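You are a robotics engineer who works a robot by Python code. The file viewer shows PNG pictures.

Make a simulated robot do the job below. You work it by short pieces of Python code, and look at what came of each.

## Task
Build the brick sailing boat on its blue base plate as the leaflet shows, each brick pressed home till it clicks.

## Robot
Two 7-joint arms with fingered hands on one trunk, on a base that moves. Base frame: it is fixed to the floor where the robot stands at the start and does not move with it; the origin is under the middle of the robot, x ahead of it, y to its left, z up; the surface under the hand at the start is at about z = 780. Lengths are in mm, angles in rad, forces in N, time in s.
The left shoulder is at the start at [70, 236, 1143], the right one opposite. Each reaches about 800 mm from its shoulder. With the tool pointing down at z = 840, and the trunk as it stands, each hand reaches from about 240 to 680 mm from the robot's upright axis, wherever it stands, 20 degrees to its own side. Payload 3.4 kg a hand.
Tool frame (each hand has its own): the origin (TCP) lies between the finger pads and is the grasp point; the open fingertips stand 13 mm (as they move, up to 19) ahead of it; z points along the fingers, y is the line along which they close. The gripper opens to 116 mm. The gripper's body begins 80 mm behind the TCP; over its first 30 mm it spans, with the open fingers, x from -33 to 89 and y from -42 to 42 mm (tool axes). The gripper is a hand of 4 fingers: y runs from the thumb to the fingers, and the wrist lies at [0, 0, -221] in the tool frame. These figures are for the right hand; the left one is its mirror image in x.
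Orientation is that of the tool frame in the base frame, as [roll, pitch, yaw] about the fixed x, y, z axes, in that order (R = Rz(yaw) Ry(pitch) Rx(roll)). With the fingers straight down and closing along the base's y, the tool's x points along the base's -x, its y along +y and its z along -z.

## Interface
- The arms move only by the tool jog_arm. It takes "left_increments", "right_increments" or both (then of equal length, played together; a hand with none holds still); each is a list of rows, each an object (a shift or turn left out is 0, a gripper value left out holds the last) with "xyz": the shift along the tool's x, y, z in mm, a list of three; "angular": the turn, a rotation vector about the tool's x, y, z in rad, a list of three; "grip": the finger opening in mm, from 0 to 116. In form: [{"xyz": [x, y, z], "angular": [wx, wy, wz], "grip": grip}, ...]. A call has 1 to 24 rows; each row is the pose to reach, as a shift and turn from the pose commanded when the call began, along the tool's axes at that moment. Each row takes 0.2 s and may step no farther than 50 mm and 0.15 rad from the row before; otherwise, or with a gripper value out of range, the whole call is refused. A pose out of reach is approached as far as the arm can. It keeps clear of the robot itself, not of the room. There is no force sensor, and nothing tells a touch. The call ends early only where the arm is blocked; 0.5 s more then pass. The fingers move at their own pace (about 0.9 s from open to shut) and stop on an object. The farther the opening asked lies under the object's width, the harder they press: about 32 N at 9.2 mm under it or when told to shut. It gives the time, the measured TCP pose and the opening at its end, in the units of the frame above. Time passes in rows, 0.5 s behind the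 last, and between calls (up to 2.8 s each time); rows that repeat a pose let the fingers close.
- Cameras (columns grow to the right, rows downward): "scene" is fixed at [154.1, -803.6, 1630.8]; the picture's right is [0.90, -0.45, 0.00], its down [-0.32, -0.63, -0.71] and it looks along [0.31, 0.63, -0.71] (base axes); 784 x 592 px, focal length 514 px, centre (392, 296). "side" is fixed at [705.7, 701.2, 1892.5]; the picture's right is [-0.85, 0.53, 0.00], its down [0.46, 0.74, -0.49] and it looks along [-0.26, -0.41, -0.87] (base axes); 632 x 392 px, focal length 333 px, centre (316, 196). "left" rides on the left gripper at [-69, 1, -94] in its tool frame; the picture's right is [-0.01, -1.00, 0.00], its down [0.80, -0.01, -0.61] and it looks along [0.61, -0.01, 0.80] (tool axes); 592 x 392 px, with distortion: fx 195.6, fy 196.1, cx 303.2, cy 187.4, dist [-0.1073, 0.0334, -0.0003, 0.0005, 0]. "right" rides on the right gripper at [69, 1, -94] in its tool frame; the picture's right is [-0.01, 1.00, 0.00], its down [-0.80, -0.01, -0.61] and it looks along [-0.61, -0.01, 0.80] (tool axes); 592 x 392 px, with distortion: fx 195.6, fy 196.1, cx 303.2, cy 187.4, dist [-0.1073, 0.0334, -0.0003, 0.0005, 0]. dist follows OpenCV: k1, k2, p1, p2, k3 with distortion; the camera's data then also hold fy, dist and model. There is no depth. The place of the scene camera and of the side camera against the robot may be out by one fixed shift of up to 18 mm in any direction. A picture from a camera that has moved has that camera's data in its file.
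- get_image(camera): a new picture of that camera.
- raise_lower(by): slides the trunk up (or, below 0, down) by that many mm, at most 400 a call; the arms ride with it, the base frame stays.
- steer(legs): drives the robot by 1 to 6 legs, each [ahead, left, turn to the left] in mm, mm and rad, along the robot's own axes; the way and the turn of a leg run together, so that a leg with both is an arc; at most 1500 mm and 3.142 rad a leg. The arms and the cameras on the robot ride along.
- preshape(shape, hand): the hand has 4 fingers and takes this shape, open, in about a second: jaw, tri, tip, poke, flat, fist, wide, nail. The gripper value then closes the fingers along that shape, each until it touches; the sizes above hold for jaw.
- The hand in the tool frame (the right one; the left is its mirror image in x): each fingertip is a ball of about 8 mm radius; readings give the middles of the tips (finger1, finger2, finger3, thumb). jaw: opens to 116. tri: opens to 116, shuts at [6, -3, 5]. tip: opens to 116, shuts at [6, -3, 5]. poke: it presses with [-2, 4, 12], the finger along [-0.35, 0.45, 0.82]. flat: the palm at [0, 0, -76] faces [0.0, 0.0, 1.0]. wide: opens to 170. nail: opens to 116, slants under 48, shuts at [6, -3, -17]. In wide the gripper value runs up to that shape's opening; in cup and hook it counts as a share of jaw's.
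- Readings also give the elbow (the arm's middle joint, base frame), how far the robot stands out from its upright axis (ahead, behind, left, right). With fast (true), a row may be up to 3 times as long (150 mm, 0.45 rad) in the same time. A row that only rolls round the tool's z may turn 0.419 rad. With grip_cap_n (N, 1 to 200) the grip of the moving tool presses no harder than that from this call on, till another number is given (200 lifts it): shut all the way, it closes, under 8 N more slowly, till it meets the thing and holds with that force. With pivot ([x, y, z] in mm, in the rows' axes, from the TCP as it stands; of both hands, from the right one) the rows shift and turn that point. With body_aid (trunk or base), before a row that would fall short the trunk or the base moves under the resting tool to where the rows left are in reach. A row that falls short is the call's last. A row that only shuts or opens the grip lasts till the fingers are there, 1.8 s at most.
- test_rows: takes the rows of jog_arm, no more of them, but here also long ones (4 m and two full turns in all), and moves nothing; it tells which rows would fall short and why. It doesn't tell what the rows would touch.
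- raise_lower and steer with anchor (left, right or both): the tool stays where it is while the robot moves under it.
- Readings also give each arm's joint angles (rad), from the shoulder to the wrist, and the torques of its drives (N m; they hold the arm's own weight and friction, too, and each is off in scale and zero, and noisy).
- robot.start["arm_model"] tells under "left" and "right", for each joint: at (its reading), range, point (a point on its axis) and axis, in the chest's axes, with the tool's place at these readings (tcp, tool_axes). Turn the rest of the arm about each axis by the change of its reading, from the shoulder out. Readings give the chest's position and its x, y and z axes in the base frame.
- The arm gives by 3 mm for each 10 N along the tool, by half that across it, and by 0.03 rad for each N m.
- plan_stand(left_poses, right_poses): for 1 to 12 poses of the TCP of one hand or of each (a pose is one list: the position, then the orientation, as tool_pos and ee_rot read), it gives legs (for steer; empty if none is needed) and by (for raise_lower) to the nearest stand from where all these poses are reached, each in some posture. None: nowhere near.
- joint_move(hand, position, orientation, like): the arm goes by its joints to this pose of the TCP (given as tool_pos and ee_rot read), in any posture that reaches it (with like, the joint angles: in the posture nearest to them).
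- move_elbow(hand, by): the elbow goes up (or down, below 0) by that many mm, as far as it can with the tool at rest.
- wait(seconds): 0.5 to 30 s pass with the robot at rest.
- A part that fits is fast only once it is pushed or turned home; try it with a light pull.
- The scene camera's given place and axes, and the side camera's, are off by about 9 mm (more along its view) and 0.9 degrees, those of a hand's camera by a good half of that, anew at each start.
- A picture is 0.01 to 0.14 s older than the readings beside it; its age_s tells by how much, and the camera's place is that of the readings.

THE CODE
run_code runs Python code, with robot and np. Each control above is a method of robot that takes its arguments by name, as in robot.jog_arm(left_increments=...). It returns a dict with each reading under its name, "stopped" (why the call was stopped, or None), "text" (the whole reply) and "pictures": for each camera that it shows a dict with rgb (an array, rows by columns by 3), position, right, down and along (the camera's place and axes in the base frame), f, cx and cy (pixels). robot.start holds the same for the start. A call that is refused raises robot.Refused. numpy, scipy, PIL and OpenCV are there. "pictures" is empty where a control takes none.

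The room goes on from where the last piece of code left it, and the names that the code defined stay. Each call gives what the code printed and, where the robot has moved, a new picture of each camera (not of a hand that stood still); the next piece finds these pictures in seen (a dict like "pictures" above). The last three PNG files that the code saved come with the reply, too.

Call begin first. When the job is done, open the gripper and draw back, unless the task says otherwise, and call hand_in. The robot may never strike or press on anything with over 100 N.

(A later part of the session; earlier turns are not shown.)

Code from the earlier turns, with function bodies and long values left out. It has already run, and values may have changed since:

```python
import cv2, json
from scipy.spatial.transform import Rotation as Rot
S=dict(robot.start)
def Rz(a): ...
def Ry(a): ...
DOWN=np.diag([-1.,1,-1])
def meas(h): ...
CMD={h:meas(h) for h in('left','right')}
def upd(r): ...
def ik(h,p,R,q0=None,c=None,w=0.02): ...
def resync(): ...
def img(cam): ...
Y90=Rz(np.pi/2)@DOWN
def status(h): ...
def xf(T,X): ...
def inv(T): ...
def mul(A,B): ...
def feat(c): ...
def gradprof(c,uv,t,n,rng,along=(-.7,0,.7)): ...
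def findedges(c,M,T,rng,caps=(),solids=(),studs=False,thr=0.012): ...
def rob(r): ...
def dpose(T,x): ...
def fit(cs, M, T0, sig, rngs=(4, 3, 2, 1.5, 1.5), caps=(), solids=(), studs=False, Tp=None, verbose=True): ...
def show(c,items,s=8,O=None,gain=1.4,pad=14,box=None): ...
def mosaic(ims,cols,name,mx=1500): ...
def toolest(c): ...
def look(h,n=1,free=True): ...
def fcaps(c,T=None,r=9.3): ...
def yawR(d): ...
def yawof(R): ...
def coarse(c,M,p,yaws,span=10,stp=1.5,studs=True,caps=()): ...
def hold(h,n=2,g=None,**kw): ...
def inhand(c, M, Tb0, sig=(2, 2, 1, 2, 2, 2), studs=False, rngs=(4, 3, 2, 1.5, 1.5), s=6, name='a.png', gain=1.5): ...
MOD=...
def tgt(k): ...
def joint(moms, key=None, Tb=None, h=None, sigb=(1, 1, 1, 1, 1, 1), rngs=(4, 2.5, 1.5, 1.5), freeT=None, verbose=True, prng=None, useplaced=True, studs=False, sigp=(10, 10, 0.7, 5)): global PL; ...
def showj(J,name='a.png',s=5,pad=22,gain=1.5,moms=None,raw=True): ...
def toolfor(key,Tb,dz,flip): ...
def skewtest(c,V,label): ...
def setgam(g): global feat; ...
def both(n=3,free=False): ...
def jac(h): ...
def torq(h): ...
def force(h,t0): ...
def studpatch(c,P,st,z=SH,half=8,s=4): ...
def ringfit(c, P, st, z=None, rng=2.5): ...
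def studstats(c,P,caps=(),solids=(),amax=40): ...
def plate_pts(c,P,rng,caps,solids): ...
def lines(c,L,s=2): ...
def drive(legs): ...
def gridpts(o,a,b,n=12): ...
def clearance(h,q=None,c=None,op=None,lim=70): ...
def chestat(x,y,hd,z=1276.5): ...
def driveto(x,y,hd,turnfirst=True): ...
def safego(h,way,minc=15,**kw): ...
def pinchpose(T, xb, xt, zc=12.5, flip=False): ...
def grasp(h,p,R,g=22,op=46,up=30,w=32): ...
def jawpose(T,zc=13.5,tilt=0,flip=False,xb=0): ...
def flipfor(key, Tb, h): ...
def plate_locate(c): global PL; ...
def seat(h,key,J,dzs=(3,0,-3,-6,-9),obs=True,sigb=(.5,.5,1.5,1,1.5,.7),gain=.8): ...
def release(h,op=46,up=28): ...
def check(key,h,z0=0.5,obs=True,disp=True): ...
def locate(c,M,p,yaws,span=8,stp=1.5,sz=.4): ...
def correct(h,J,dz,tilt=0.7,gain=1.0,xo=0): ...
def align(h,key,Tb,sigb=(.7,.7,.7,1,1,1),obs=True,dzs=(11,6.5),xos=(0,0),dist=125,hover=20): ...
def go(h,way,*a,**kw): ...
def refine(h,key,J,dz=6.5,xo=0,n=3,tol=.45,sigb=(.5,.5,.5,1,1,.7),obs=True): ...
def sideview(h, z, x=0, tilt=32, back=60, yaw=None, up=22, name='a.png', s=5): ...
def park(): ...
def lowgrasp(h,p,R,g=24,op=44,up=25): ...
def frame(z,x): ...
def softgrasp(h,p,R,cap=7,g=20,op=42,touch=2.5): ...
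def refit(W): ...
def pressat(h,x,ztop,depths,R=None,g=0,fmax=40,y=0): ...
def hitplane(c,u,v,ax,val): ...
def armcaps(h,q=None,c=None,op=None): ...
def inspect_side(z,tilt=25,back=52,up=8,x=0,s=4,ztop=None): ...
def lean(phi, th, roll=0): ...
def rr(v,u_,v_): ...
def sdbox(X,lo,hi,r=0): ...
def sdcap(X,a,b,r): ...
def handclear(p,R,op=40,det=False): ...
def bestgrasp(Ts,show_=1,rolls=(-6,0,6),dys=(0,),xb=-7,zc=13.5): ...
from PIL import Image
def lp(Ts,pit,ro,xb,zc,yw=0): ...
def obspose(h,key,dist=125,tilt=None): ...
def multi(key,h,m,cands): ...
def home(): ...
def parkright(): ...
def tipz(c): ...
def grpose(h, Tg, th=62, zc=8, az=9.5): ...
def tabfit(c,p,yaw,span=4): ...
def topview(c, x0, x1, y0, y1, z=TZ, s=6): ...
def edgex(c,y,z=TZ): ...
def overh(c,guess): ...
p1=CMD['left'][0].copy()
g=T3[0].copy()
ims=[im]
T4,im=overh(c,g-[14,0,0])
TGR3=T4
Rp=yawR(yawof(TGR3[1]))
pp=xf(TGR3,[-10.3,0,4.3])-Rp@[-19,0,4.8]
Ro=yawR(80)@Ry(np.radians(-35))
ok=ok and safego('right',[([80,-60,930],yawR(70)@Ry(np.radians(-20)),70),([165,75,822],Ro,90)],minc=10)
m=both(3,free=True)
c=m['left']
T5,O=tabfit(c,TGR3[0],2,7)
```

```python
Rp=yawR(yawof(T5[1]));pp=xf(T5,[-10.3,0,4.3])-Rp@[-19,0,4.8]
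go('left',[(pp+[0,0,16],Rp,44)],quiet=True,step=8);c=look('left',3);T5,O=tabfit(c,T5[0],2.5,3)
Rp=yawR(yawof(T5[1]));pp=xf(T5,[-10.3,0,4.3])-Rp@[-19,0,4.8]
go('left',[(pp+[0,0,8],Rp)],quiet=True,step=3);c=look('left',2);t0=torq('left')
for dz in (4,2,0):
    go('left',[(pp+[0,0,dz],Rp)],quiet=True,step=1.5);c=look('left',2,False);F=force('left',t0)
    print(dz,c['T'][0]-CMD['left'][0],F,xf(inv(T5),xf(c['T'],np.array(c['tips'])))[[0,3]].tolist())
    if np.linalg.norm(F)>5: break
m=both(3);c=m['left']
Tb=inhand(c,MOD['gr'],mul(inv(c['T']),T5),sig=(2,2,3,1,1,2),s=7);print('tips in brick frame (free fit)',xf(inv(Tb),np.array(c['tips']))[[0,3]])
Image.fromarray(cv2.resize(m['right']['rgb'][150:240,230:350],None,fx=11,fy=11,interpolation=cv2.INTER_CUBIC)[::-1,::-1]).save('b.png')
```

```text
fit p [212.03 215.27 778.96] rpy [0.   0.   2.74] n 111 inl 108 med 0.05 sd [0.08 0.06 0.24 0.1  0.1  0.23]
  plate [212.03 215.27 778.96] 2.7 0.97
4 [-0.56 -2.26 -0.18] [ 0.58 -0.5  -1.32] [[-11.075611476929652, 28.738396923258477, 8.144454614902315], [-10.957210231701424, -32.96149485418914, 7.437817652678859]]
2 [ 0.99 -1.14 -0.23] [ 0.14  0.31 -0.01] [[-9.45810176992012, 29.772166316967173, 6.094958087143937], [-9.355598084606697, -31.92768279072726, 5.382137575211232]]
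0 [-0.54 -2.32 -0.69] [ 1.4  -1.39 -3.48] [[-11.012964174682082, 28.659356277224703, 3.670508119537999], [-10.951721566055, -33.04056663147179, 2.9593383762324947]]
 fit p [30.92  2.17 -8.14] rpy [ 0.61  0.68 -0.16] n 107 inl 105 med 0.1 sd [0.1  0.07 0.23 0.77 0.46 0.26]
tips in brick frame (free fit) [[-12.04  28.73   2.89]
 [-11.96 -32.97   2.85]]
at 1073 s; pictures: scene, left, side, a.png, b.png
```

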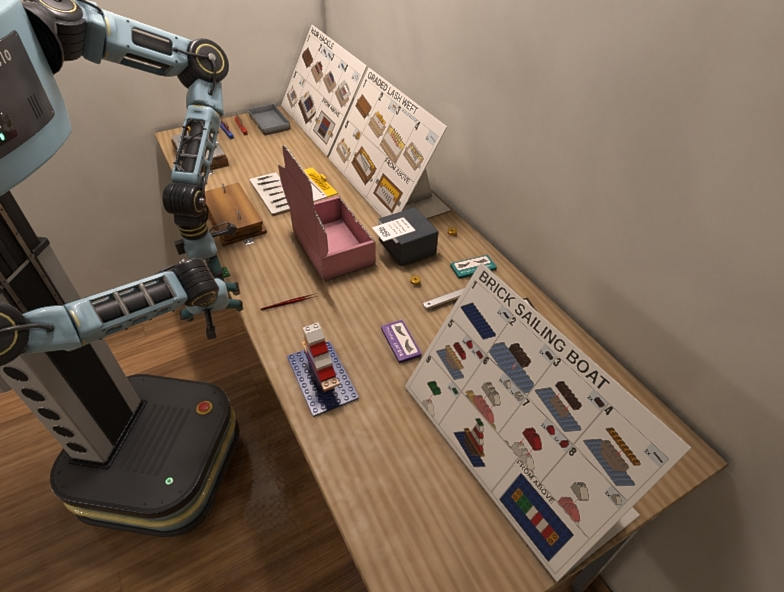

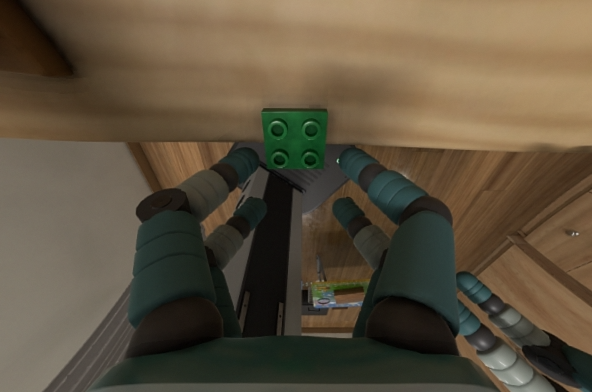

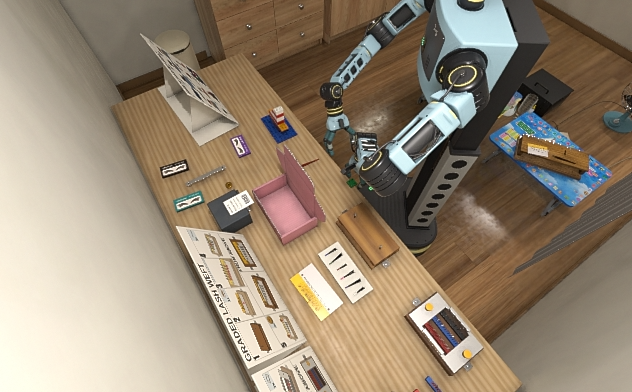

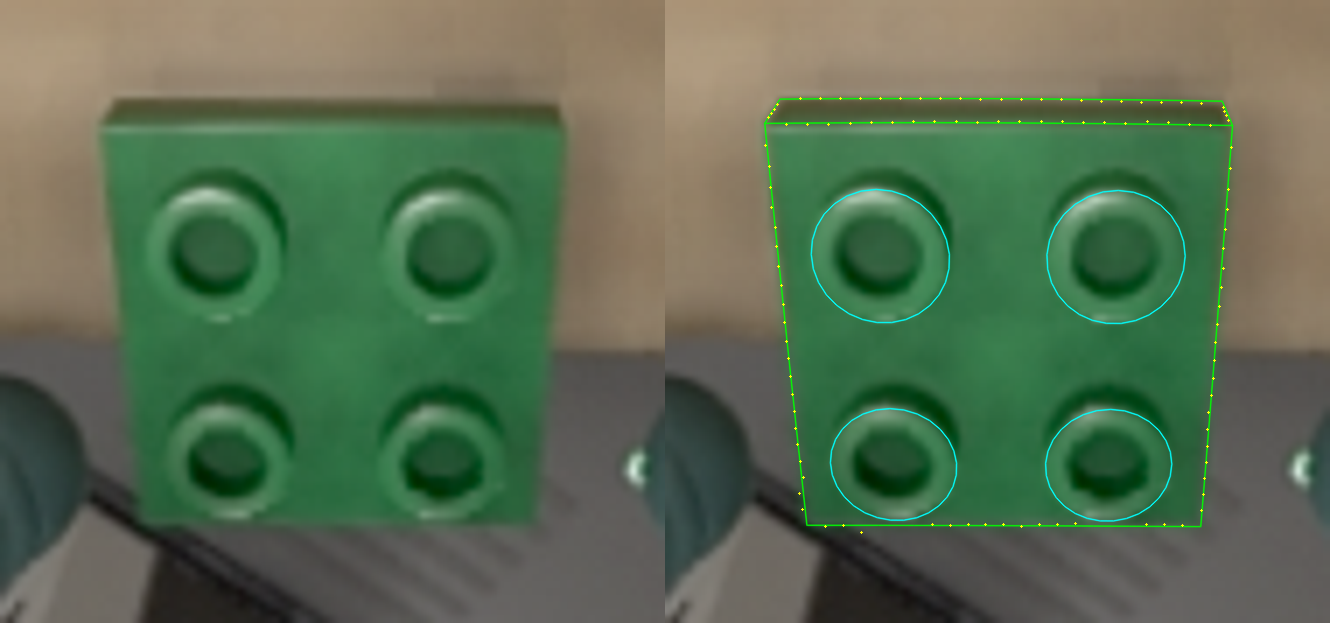

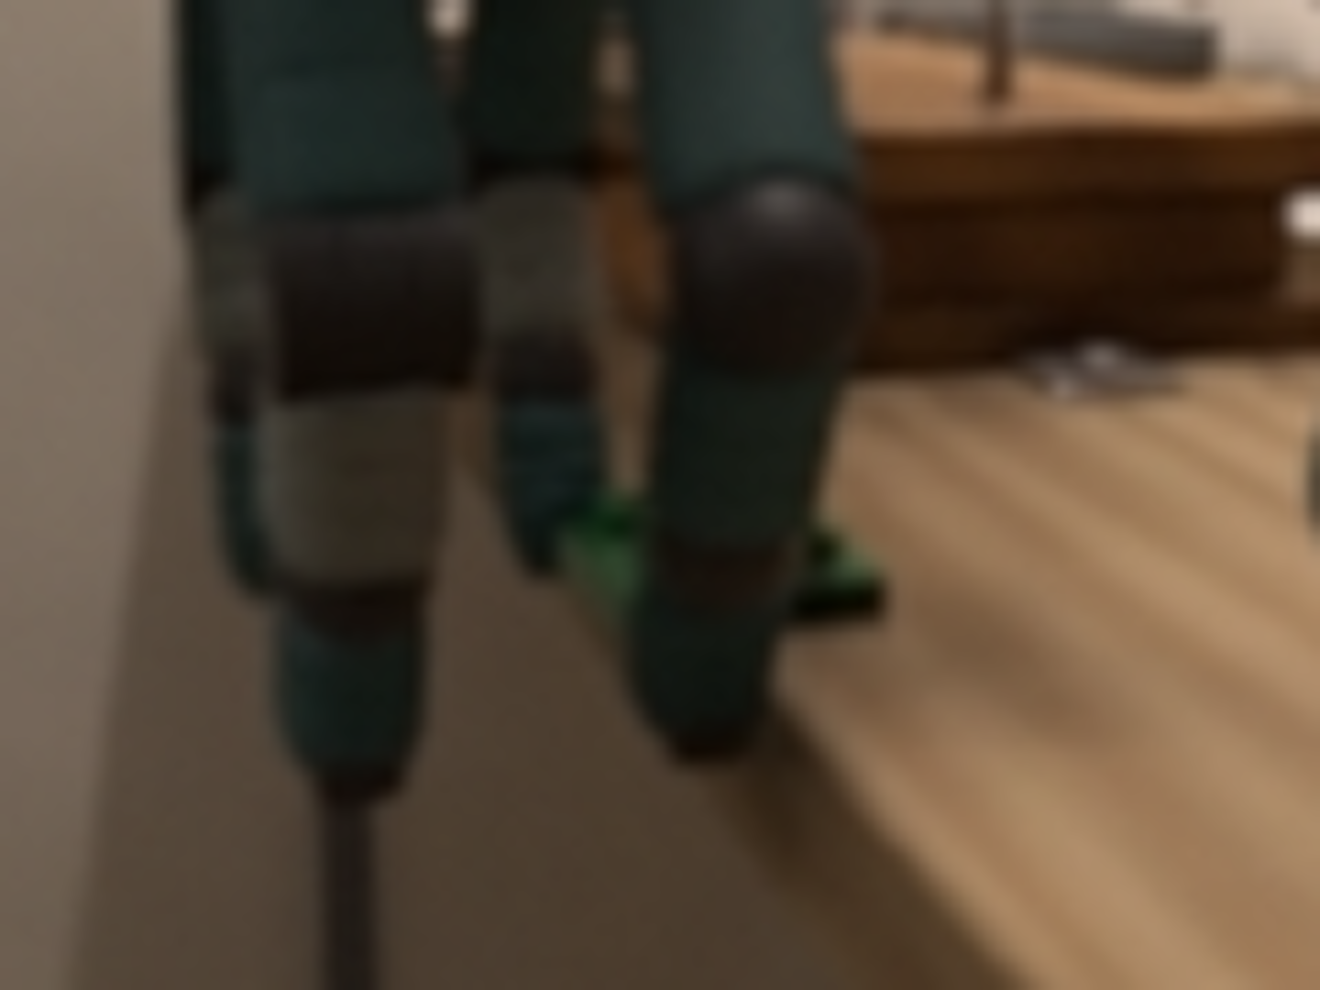

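```python
want=np.array([-10.2,0,3.9])
for i in range(5):
    tb=xf(inv(Tb),np.array(c['tips']))[[0,3]];tb[:,0]=xf(inv(Tb),np.array([[-19,30,5.],[-19,-30,5.]]))[:,0];e=want-tb.mean(0);print(i,tb.mean(0),force('left',t0))
    if abs(e[0])<.8 and abs(e[1])<.55 and abs(e[2])<.7: break
    go('left',[(CMD['left'][0]+T5[1]@e*(.9 if i==0 else .6),None)],quiet=True,step=1.5);c=look('left',3,False)
    Tb=inhand(c,MOD['gr'],mul(inv(c['T']),T5),sig=(2,2,3,1,1,2),name=None)
if abs(e[0])<1.2 and abs(e[1])<.9 and abs(e[2])<1:
    go('left',[(None,None,37)],quiet=True,grip_cap_n=7);go('left',[(None,None,20)]*4,quiet=True)
    c0=look('left',2,False);print('open',S['left_opening'],np.array(c0['tips']).tolist(),force('left',t0))
    Tb=inhand(c0,MOD['gr'],Tb,sig=(2,2,2,3,3,3),name=None);print('tips in brick frame',xf(inv(Tb),np.array(c0['tips']))[[0,3]])
    go('left',[(CMD['left'][0]+[0,0,4],None)],quiet=True,step=1.5);go('left',[(CMD['left'][0]+[22,0,2],None)],quiet=True,step=5)
    c=look('left',3,False);print('open',S['left_opening'],np.array(c['tips']).tolist())
    Tb=inhand(c,MOD['gr'],Tb,sig=(2,2,2,3,5,3),s=7);print('tips in brick frame',xf(inv(Tb),np.array(c['tips']))[[0,3]],mul(c['T'],Tb)[0])
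    Image.fromarray(cv2.resize(img('right')['rgb'][150:240,230:350],None,fx=11,fy=11,interpolation=cv2.INTER_CUBIC)[::-1,::-1]).save('b.png')
```

```text
0 [-11.95  -2.12   2.87] [ 1.4  -1.39 -3.48]
 fit p [29.26 -0.09 -8.67] rpy [ 0.21  0.96 -0.29] n 107 inl 104 med 0.1 sd [0.1  0.07 0.23 0.77 0.49 0.25]
1 [-10.32   0.1    3.34] [ 0.29 -2.22 -4.94]
open 25.0 [[-19.6, 22.3, 5.5], [19.2, 14.8, 3.0], [19.3, -14.1, 3.5], [-19.3, -21.5, 4.2]] [ 0.09 -0.53 -1.92]
 fit p [29.79 -0.19 -9.01] rpy [1.04 1.45 0.08] n 88 inl 85 med 0.1 sd [0.11 0.16 0.27 1.57 0.52 0.48]
tips in brick frame [[-10.25  22.55   2.84]
 [-10.64 -21.21   4.93]]
open 21.4 [[-18.9, 21.1, 5.9], [19.1, 8.5, 2.7], [19.3, -8.2, 0.8], [-16.4, -21.6, 4.4]]
 fit p [29.21 -0.51 -9.77] rpy [ 0.86  2.29 -1.99] n 88 inl 86 med 0.11 sd [0.11 0.15 0.27 1.43 0.54 0.49]
tips in brick frame [[-11.2   21.29   3.11]
 [-12.27 -21.45   5.2 ]] [215.12 215.58 782.76]
at 1079 s; pictures: scene, right, left, side, a.png, b.png
```

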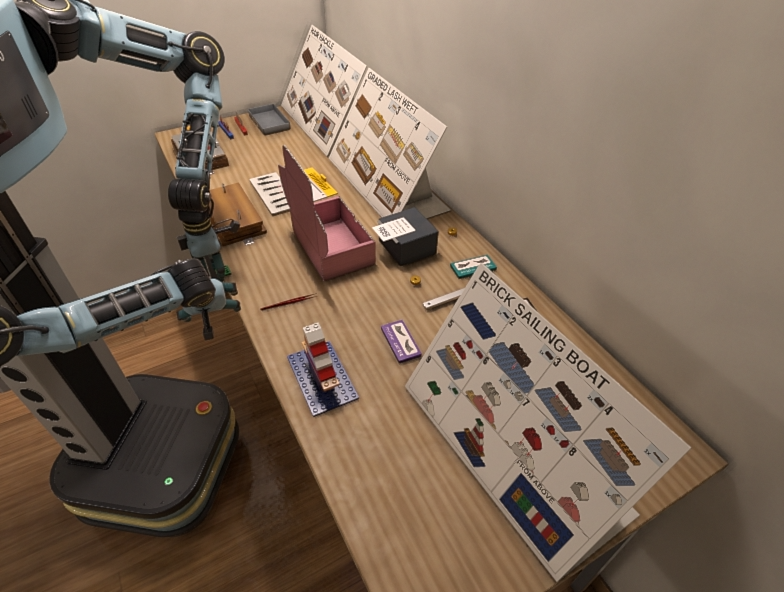

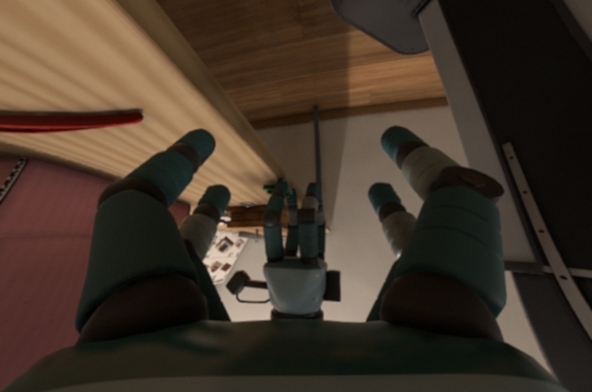

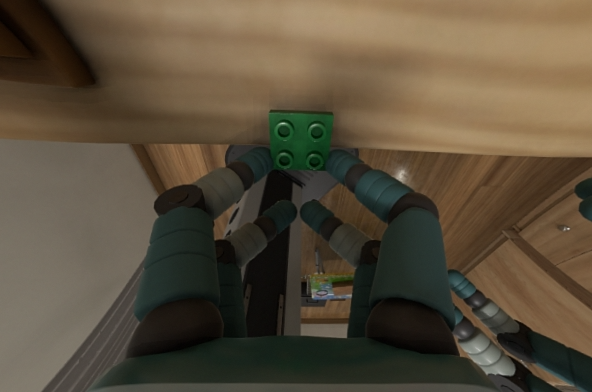

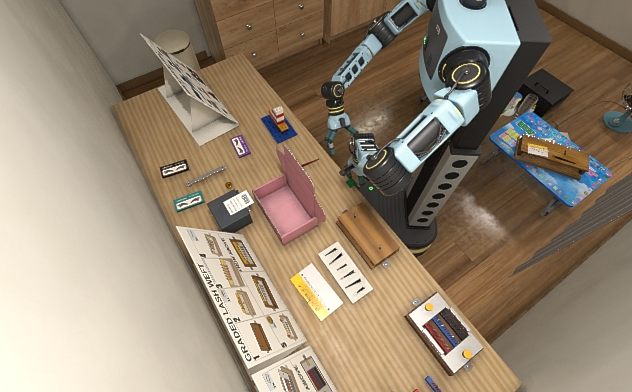

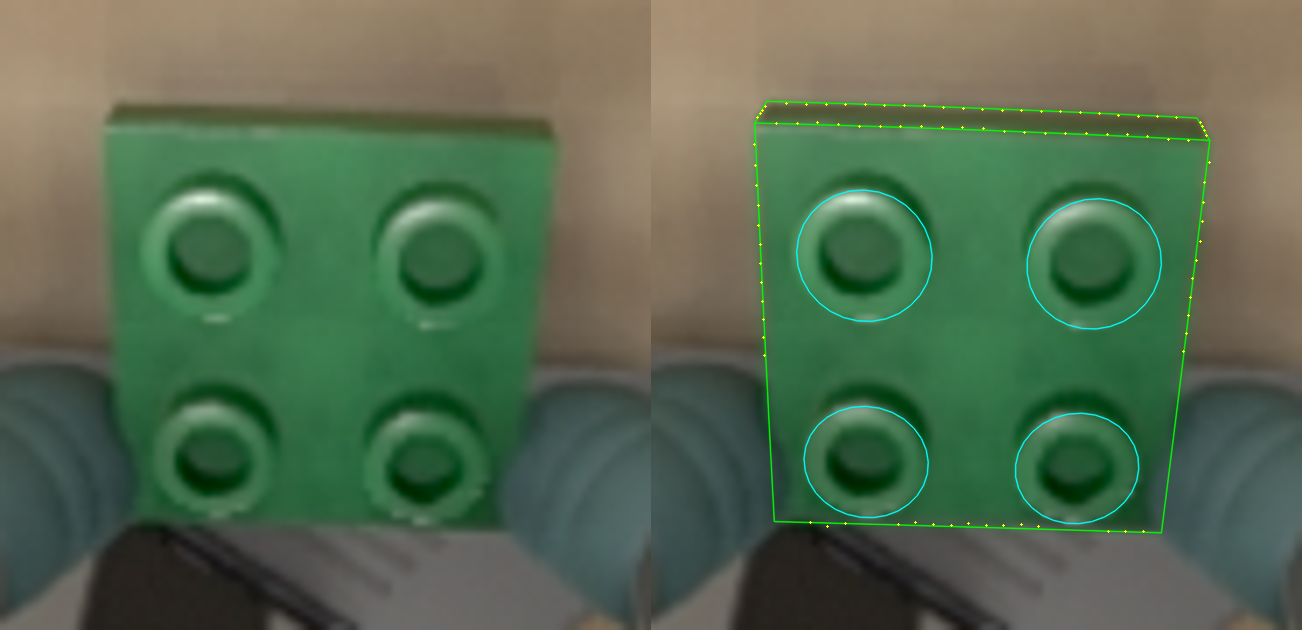

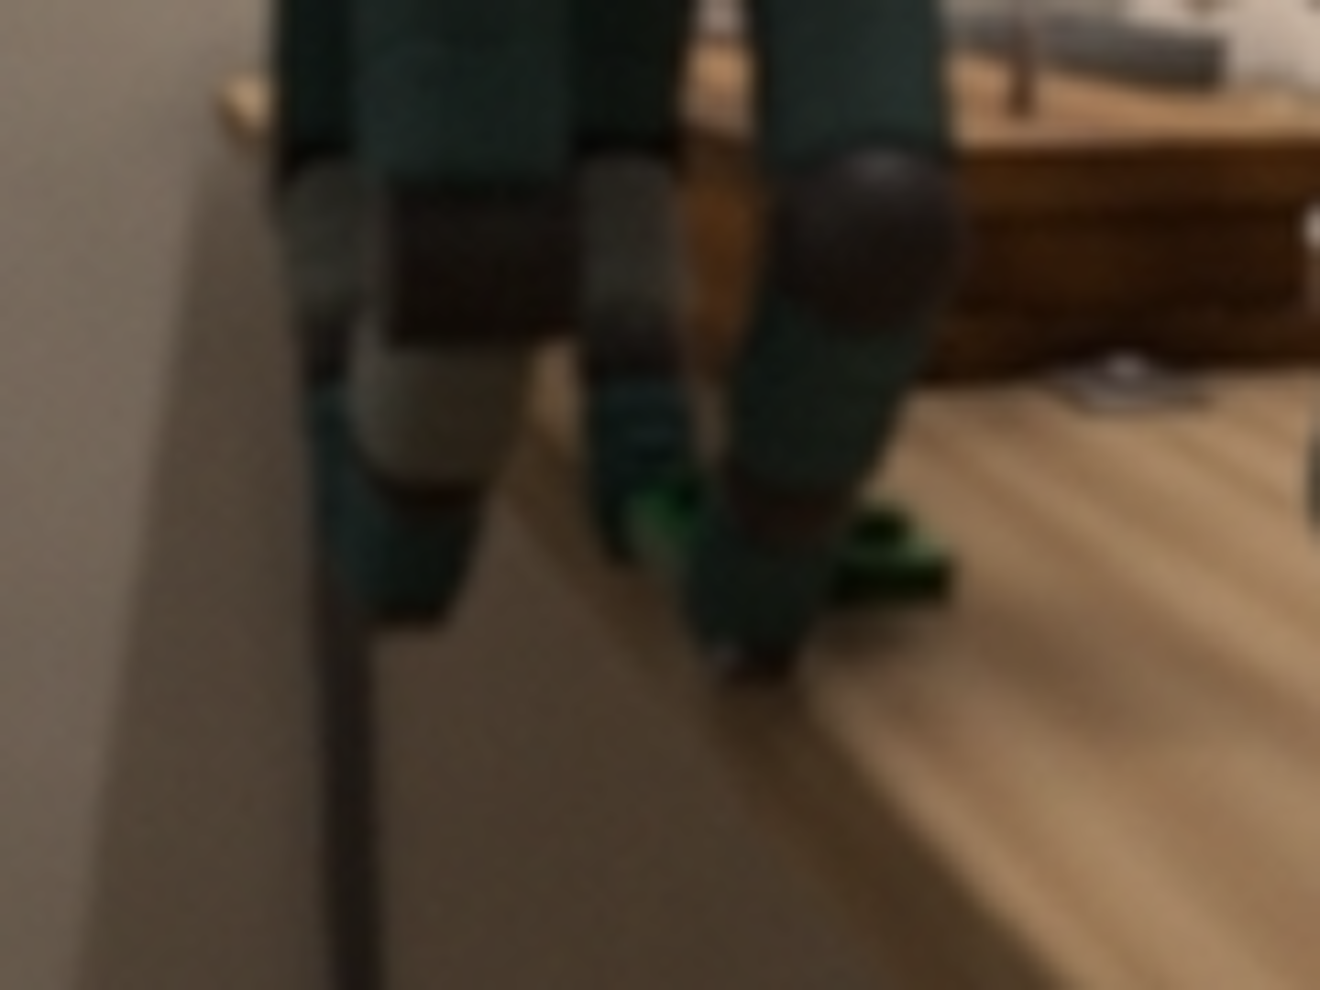

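```python
print(meas('left')[0],CMD['left'][0],force('left',t0))
pc=CMD['left'][0].copy()
go('left',[(pc-[22,0,0],None)],quiet=True,step=8);print(meas('left')[0],force('left',t0))
go('left',[(pc+[-22,0,10],None),(pc+[10,0,13],None),(pc+[50,-10,13],None)],quiet=True,step=6)
c=look('left',3);print('open',S['left_opening'],np.array(c['tips']).tolist())
Tb=inhand(c,MOD['gr'],Tb,sig=(2,2,2,3,5,3),s=7);print('tips in brick frame',xf(inv(Tb),np.array(c['tips']))[[0,3]],mul(c['T'],Tb)[0])
```

```text
[186.6 215.9 793.7] [206.24 215.85 794.99] [-31.87 -23.48  -6.62]
[184.7 212.4 795. ] [ 0.9   0.18 -1.97]
open 22.8 [[-19.0, 22.1, 4.8], [18.2, 14.6, 2.7], [18.3, -13.4, 3.6], [-19.1, -23.1, 4.5]]
 fit p [29.77  0.06 -9.89] rpy [ 0.6   1.72 -0.26] n 89 inl 85 med 0.17 sd [0.13 0.17 0.28 1.68 0.62 0.54]
tips in brick frame [[-11.02  22.04   4.53]
 [-10.72 -23.16   5.32]] [285.38 207.   796.53]
at 1084 s; pictures: scene, right, left, side, a.png
```

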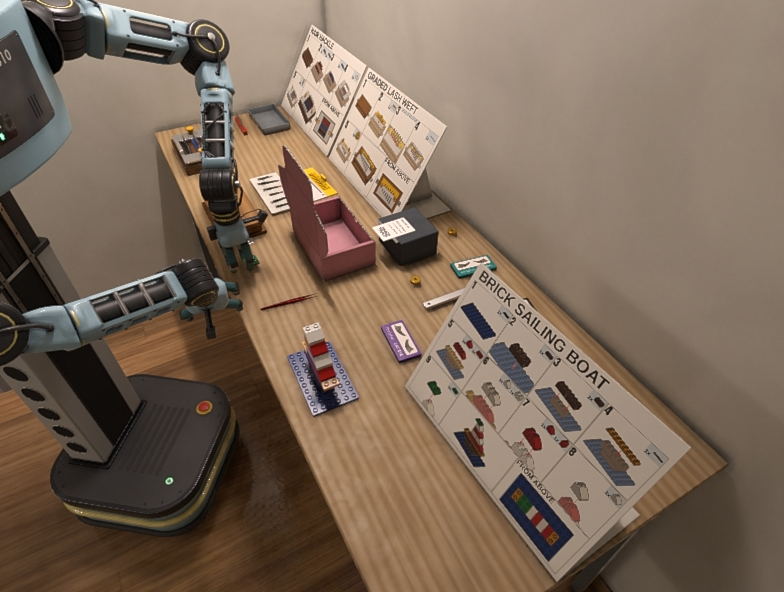

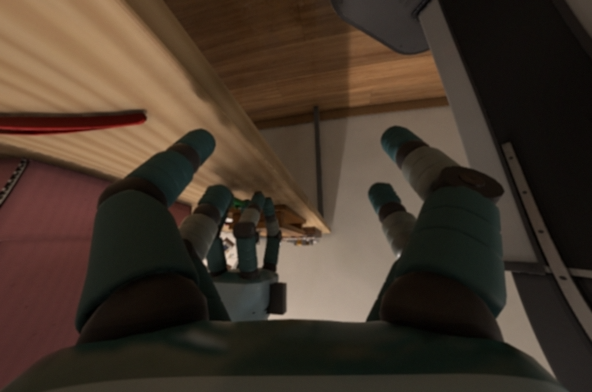

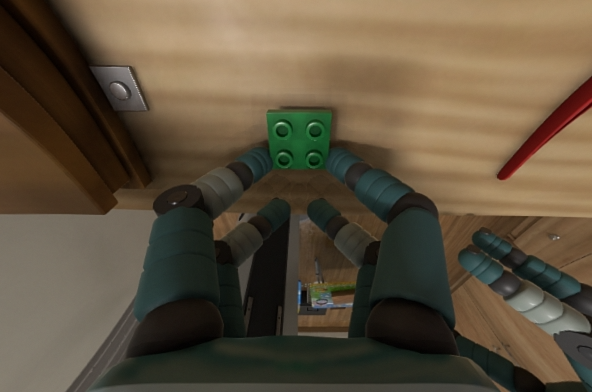

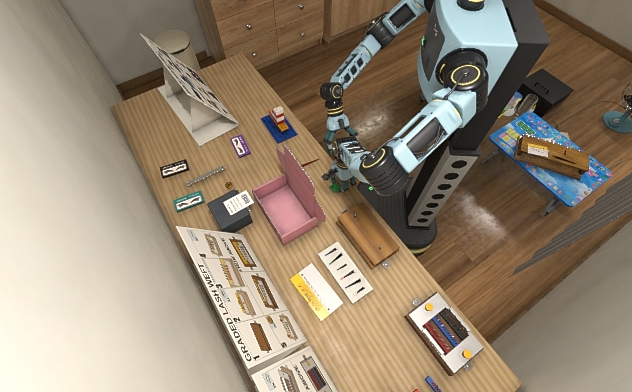

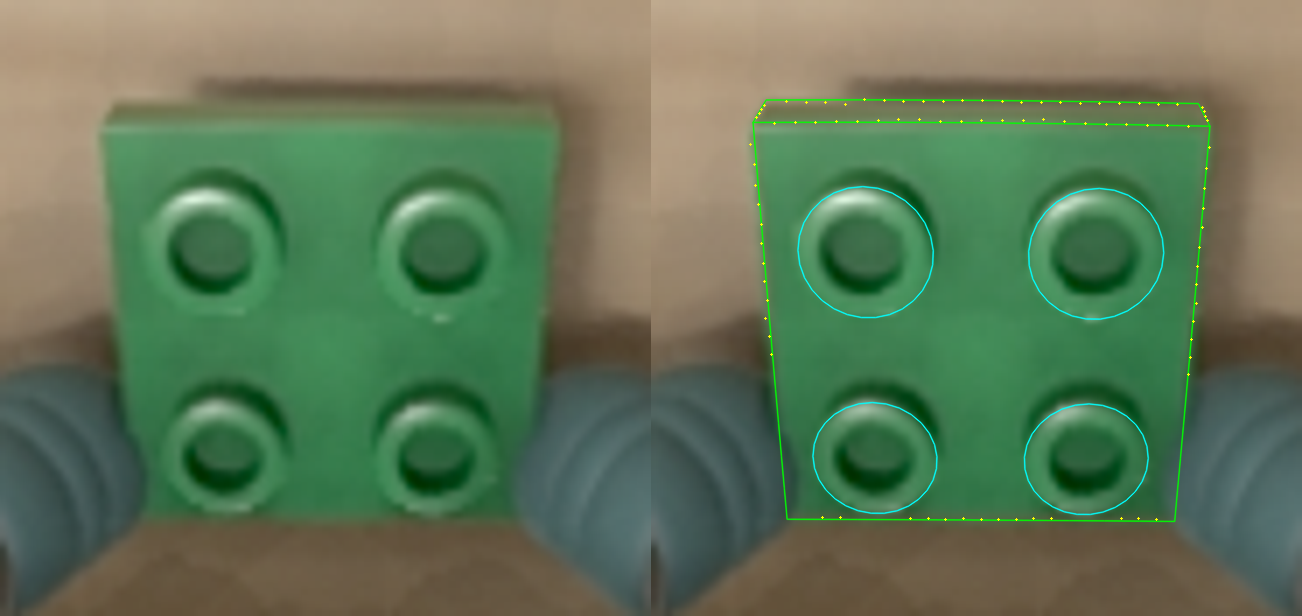

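```python
go('left',[(CMD['left'][0]+[0,0,-5],None)],quiet=True,step=2)
def gstate(tag):
    global Tb,c
    c=look('left',3,False);Tb=inhand(c,MOD['gr'],Tb,sig=(2,2,2,3,5,3),s=7)
    print(tag,'t',S.get('time'),'open',S['left_opening'],'tips',xf(inv(Tb),np.array(c['tips']))[[0,3]].round(1).tolist(),np.array(c['tips'])[1:3,1])
gstate('a')
go('left',[(None,None,20)]*3,quiet=True,grip_cap_n=16);gstate('cap16')
upd(robot.wait(seconds=6));gstate('waited')
```

```text
fit p [29.75  0.06 -9.75] rpy [ 0.21  2.04 -0.11] n 86 inl 80 med 0.19 sd [0.14 0.17 0.28 1.76 0.66 0.54]
a t 1085.5 open 22.8 tips [[-11.0, 22.0, 4.5], [-10.8, -23.2, 5.0]] [ 14.6 -13.4]
 fit p [29.69  0.21 -9.65] rpy [-0.42  2.06 -0.21] n 84 inl 80 med 0.14 sd [0.14 0.18 0.29 1.78 0.64 0.54]
cap16 t 1086.8 open 23.0 tips [[-10.9, 21.8, 4.6], [-10.9, -21.1, 3.5]] [ 11.6 -11.1]
 fit p [29.66  0.   -9.73] rpy [-0.49  2.24 -0.16] n 84 inl 80 med 0.17 sd [0.13 0.18 0.3  1.88 0.67 0.55]
waited t 1092.8 open 22.9 tips [[-10.9, 22.0, 4.7], [-10.7, -21.8, 4.7]] [ 13.8 -11.1]
at 1093 s; pictures: scene, left, side, a.png
```

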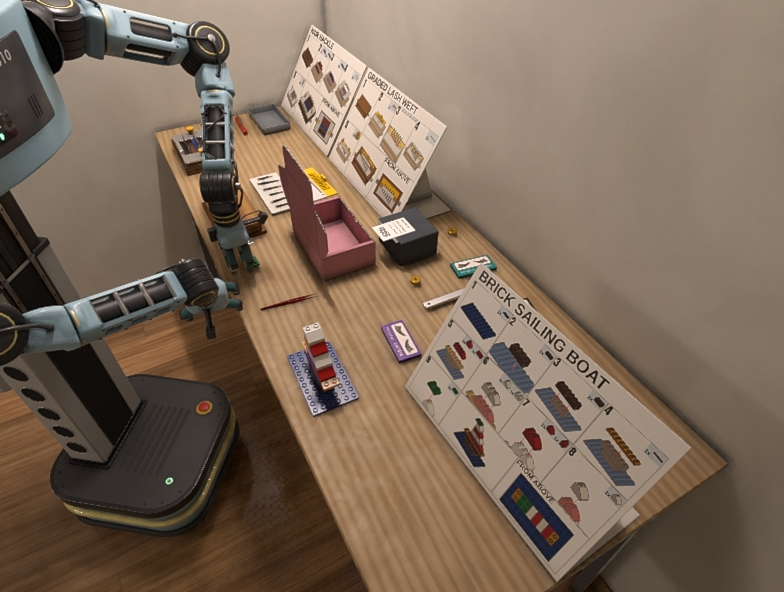

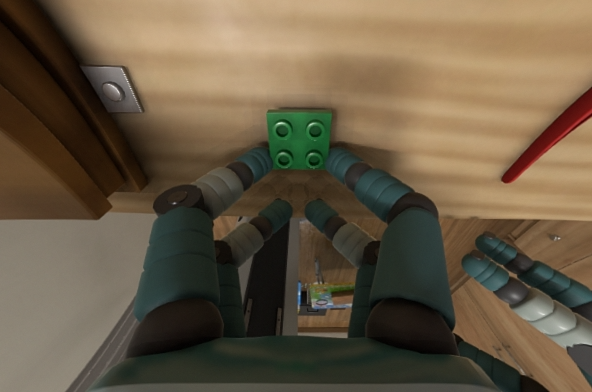

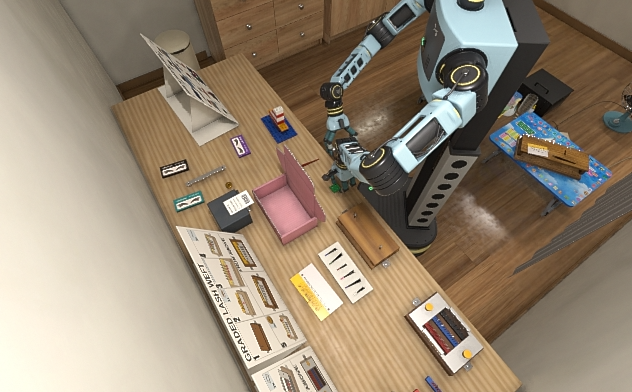

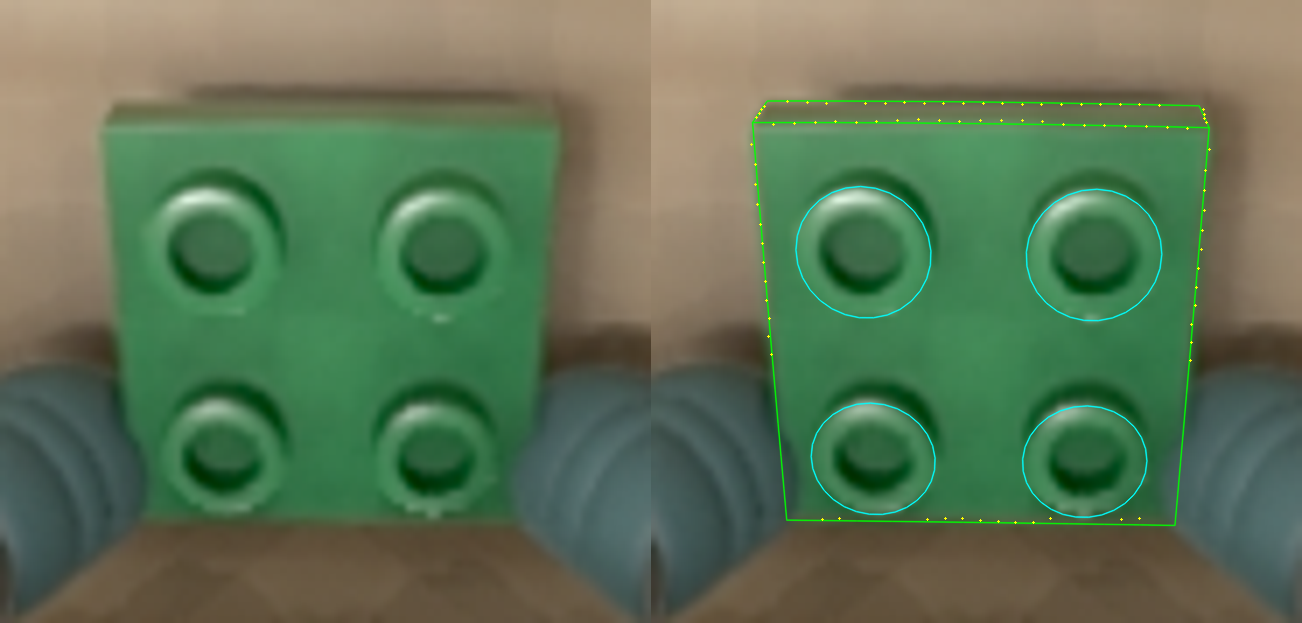

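```python
go('left',[(None,None,20)]*3,quiet=True,grip_cap_n=200);gstate('full');upd(robot.wait(seconds=2));gstate('full+2')
tb=xf(inv(Tb),np.array(c['tips']))[[0,3]]
if 1.5<tb[:,2].mean()<5.8 and abs(tb[0,1])>20:
    TB_GR=(Tb[0],Tb[1]@Rz(np.pi))
    bx,by,bh=S['robot x, y, heading'];B=(np.array([bx,by,0]),Rz(bh));hd=np.degrees(bh)
    ok=safego('right',[([120,20,900],Ro,60),([50,-90,970],yawR(65),46),(xf(B,[330,-260,1010]),yawR(90+hd))],minc=10)
    ok=ok and safego('left',[(CMD['left'][0]+[0,0,60],None) if False else (CMD['left'][0]+[0,0,60],CMD['left'][1]),([255,150,940],yawR(25)),(xf(B,[395,100,1000]),yawR(90+hd))],minc=10,step=20)
    if ok:
        driveto(bx,by,0);driveto(-135,-190,0);driveto(-55,-190,0)
        c=look('left',3);Tb=inhand(c,MOD['gr'],TB_GR,sig=(2,2,2,3,5,3),s=7);print(Tb[0],xf(inv(Tb),np.array(c['tips']))[[0,3]]);status('left');status('right')
```

```text
fit p [29.67  0.   -9.74] rpy [-0.5   2.16 -0.19] n 84 inl 80 med 0.16 sd [0.13 0.17 0.29 1.79 0.64 0.54]
full t 1094.1 open 22.9 tips [[-10.9, 22.0, 4.7], [-10.7, -21.8, 4.7]] [ 13.8 -11.1]
 fit p [29.66  0.   -9.73] rpy [-0.53  2.26 -0.18] n 84 inl 80 med 0.14 sd [0.13 0.18 0.29 1.85 0.65 0.55]
full+2 t 1096.1 open 22.9 tips [[-10.9, 22.0, 4.7], [-10.7, -21.8, 4.7]] [ 13.8 -11.1]
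right t 1101.0 pos [ -21.3 -164.9 1010.2] err [-1.69 -0.67  0.2 ] rerr [-0.01 -0.11 -0.01] open 45.4 q [ 0.64  1.35 -0.92  2.38 -1.89  1.51  0.98] chest z 1316.6
  clear {} elbow [-317.5, -240.4, 1259.3]
left t 1106.7 pos [243.1  91.4 998.6] err [-0.64  1.72 -1.4 ] rerr [-0.24  0.06 -0.01] open 22.9 q [ 1.46  0.67 -1.76  2.    1.38 -1.37 -1.78] chest z 1314.3
  clear {} elbow [332.5, 377.2, 1284.2]
base [-135.2, 240.2, -0.014] chest [-130.6, 239.5, 1315.2] [451.0, 263.0, 448.0, 568.0]
base [-136.3, -196.0, -0.017] chest [-130.7, -195.1, 1315.0] [451.0, 263.0, 448.0, 567.0]
base [-55.2, -182.8, 0.007] chest [-51.0, -188.0, 1315.3] [451.0, 263.0, 448.0, 568.0]
 fit p [29.5  -0.26 -9.9 ] rpy [  1.1   -1.34 179.  ] n 85 inl 80 med 0.15 sd [0.12 0.16 0.26 1.51 0.56 0.52]
[-29.5   -0.26   9.9 ] [[ 11.6  -21.77   4.95]
 [ 11.35  20.62   3.74]]
left t 1118.9 pos [337.5 -88.1 997.2] err [-0.03  0.22 -0.06] rerr [-0.01 -0.01 -0.02] open 22.5 q [ 1.46  0.67 -1.76  2.    1.38 -1.37 -1.78] chest z 1315.3
right t 1118.9 pos [ 275.8 -451.1 1012.2] err [0. 0. 0.] rerr [0. 0. 0.] open 45.4 q [ 0.64  1.35 -0.92  2.38 -1.89  1.52  0.98] chest z 1315.3
at 1119 s; pictures: scene, right, left, side, a.png
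```

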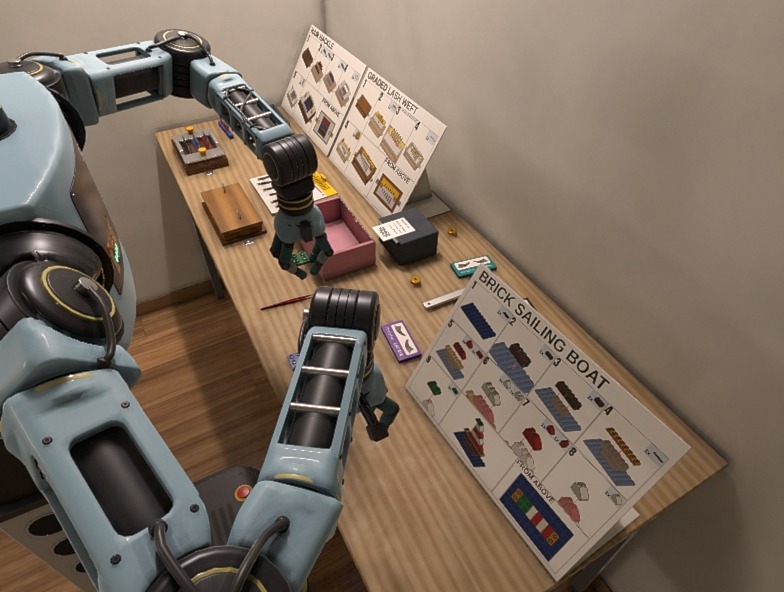

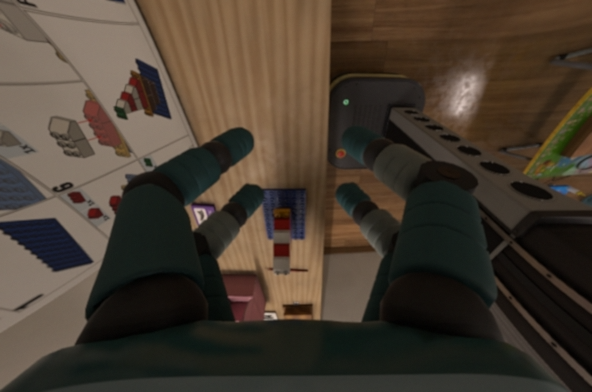

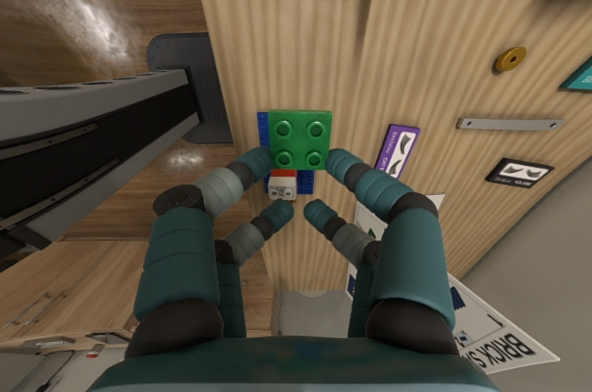

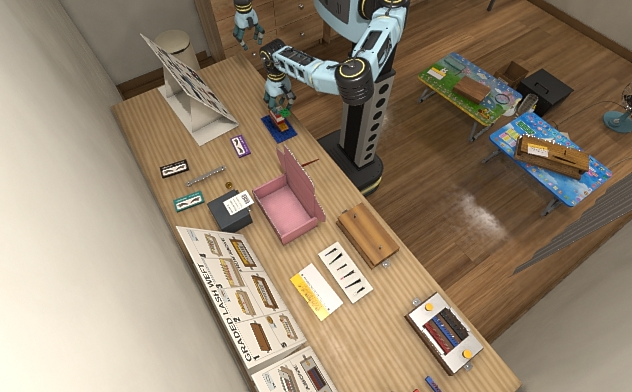

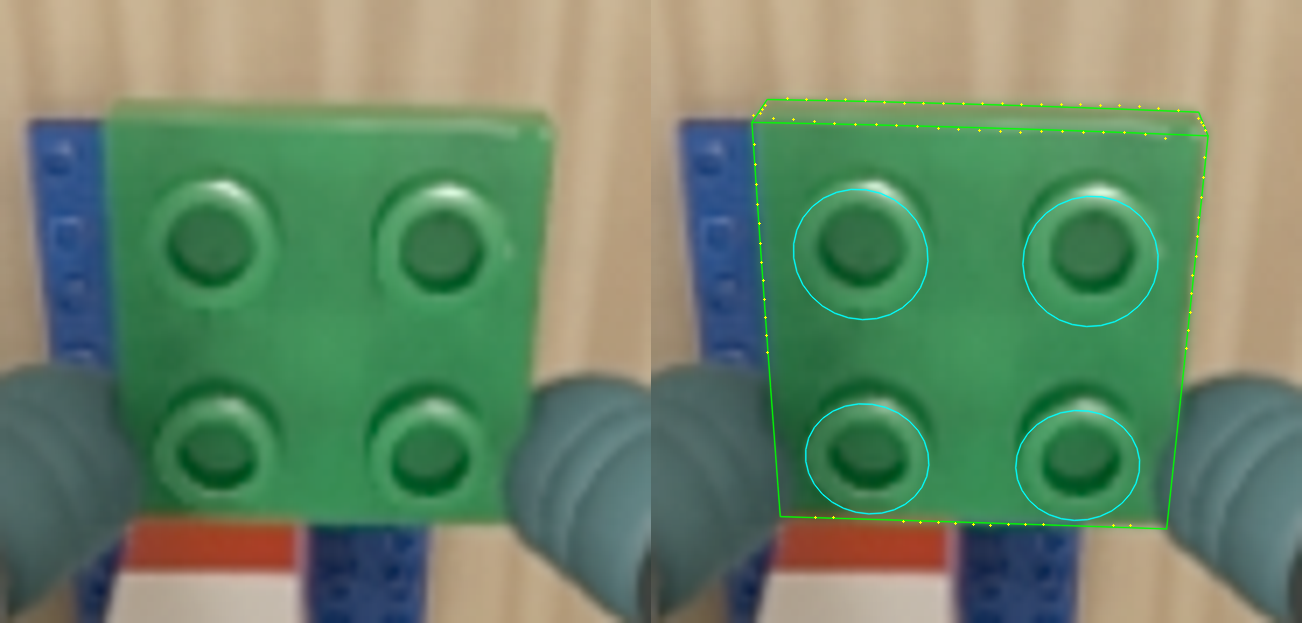

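```python
OT,OZ=25,15
po,Ro=obspose('right','gr',160)
safego('right',[(po+[0,-35,25],Ro,100)])
J=align('left','gr',Tb,dist=160,hover=20,dzs=(11,7.5),sigb=(.7,.7,.7,1.2,2,1))
pr,Rr=sideview('right',121.6,x=-28,tilt=30,back=88,up=4)
q,e,m_=ik('right',pr,Rr,w=.002);print(pr,q,e,m_)
```

```text
right t 1120.7 pos [ 311.6 -346.3  948.4] err [-1.64  1.26  0.61] rerr [-0.02  0.03  0.02] open 100.8 q [ 0.5   1.11 -0.96  2.12 -1.84  1.12  0.83] chest z 1315.3
  clear {} elbow [100.0, -657.3, 1196.6]
0rP:107/0.07 0rS:493/0.28 0rB:6/0.55 0lP:96/0.04 0lS:313/0.13 0lB:85/0.12
 plate [ 315.01 -184.26  785.91] -91.01
 REL gr [ 1.18  0.08 46.66 -0.22 -0.14  0.14] sd [0.19 0.21 0.28 0.94 0.5  0.38]
0rP:104/0.06 0rS:504/0.32 0rB:11/0.28 0lP:112/0.08 0lS:265/0.12 0lB:86/0.16
 plate [ 314.96 -184.23  785.92] -90.99
 REL gr [ 0.02 -0.19 18.16 -0.05 -0.3   0.27] sd [0.19 0.23 0.24 0.97 0.51 0.4 ]
0rP:104/0.06 0rS:504/0.32 0rB:12/0.24 0lP:112/0.09 0lS:265/0.12 0lB:86/0.17 1rP:105/0.06 1rS:460/0.28 1rB:13/0.30 1lP:108/0.09 1lS:244/0.20 1lB:86/0.11
 plate [ 314.87 -183.99  785.94] -90.98
 REL gr [-1.1   0.23 11.72  0.    0.16 -0.21] sd [0.2  0.2  0.19 0.85 0.37 0.31]
0rP:105/0.06 0rS:460/0.28 0rB:14/0.43 0lP:108/0.09 0lS:245/0.21 0lB:86/0.14 1rP:105/0.06 1rS:455/0.30 1rB:18/0.23 1lP:108/0.09 1lS:250/0.20 1lB:85/0.16
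 plate [ 314.9  -183.83  785.93] -90.99
 REL gr [-0.03  1.61  7.88 -0.11  0.41 -0.2 ] sd [0.19 0.19 0.17 0.84 0.36 0.29]
[ 227.4  -154.31  911.53] [ 0.57  0.24 -1.47  2.01 -2.86  1.78  3.  ] 5.01693219987514 4.440892098500626e-16
at 1127 s; pictures: scene, right, left, side, a.png
```

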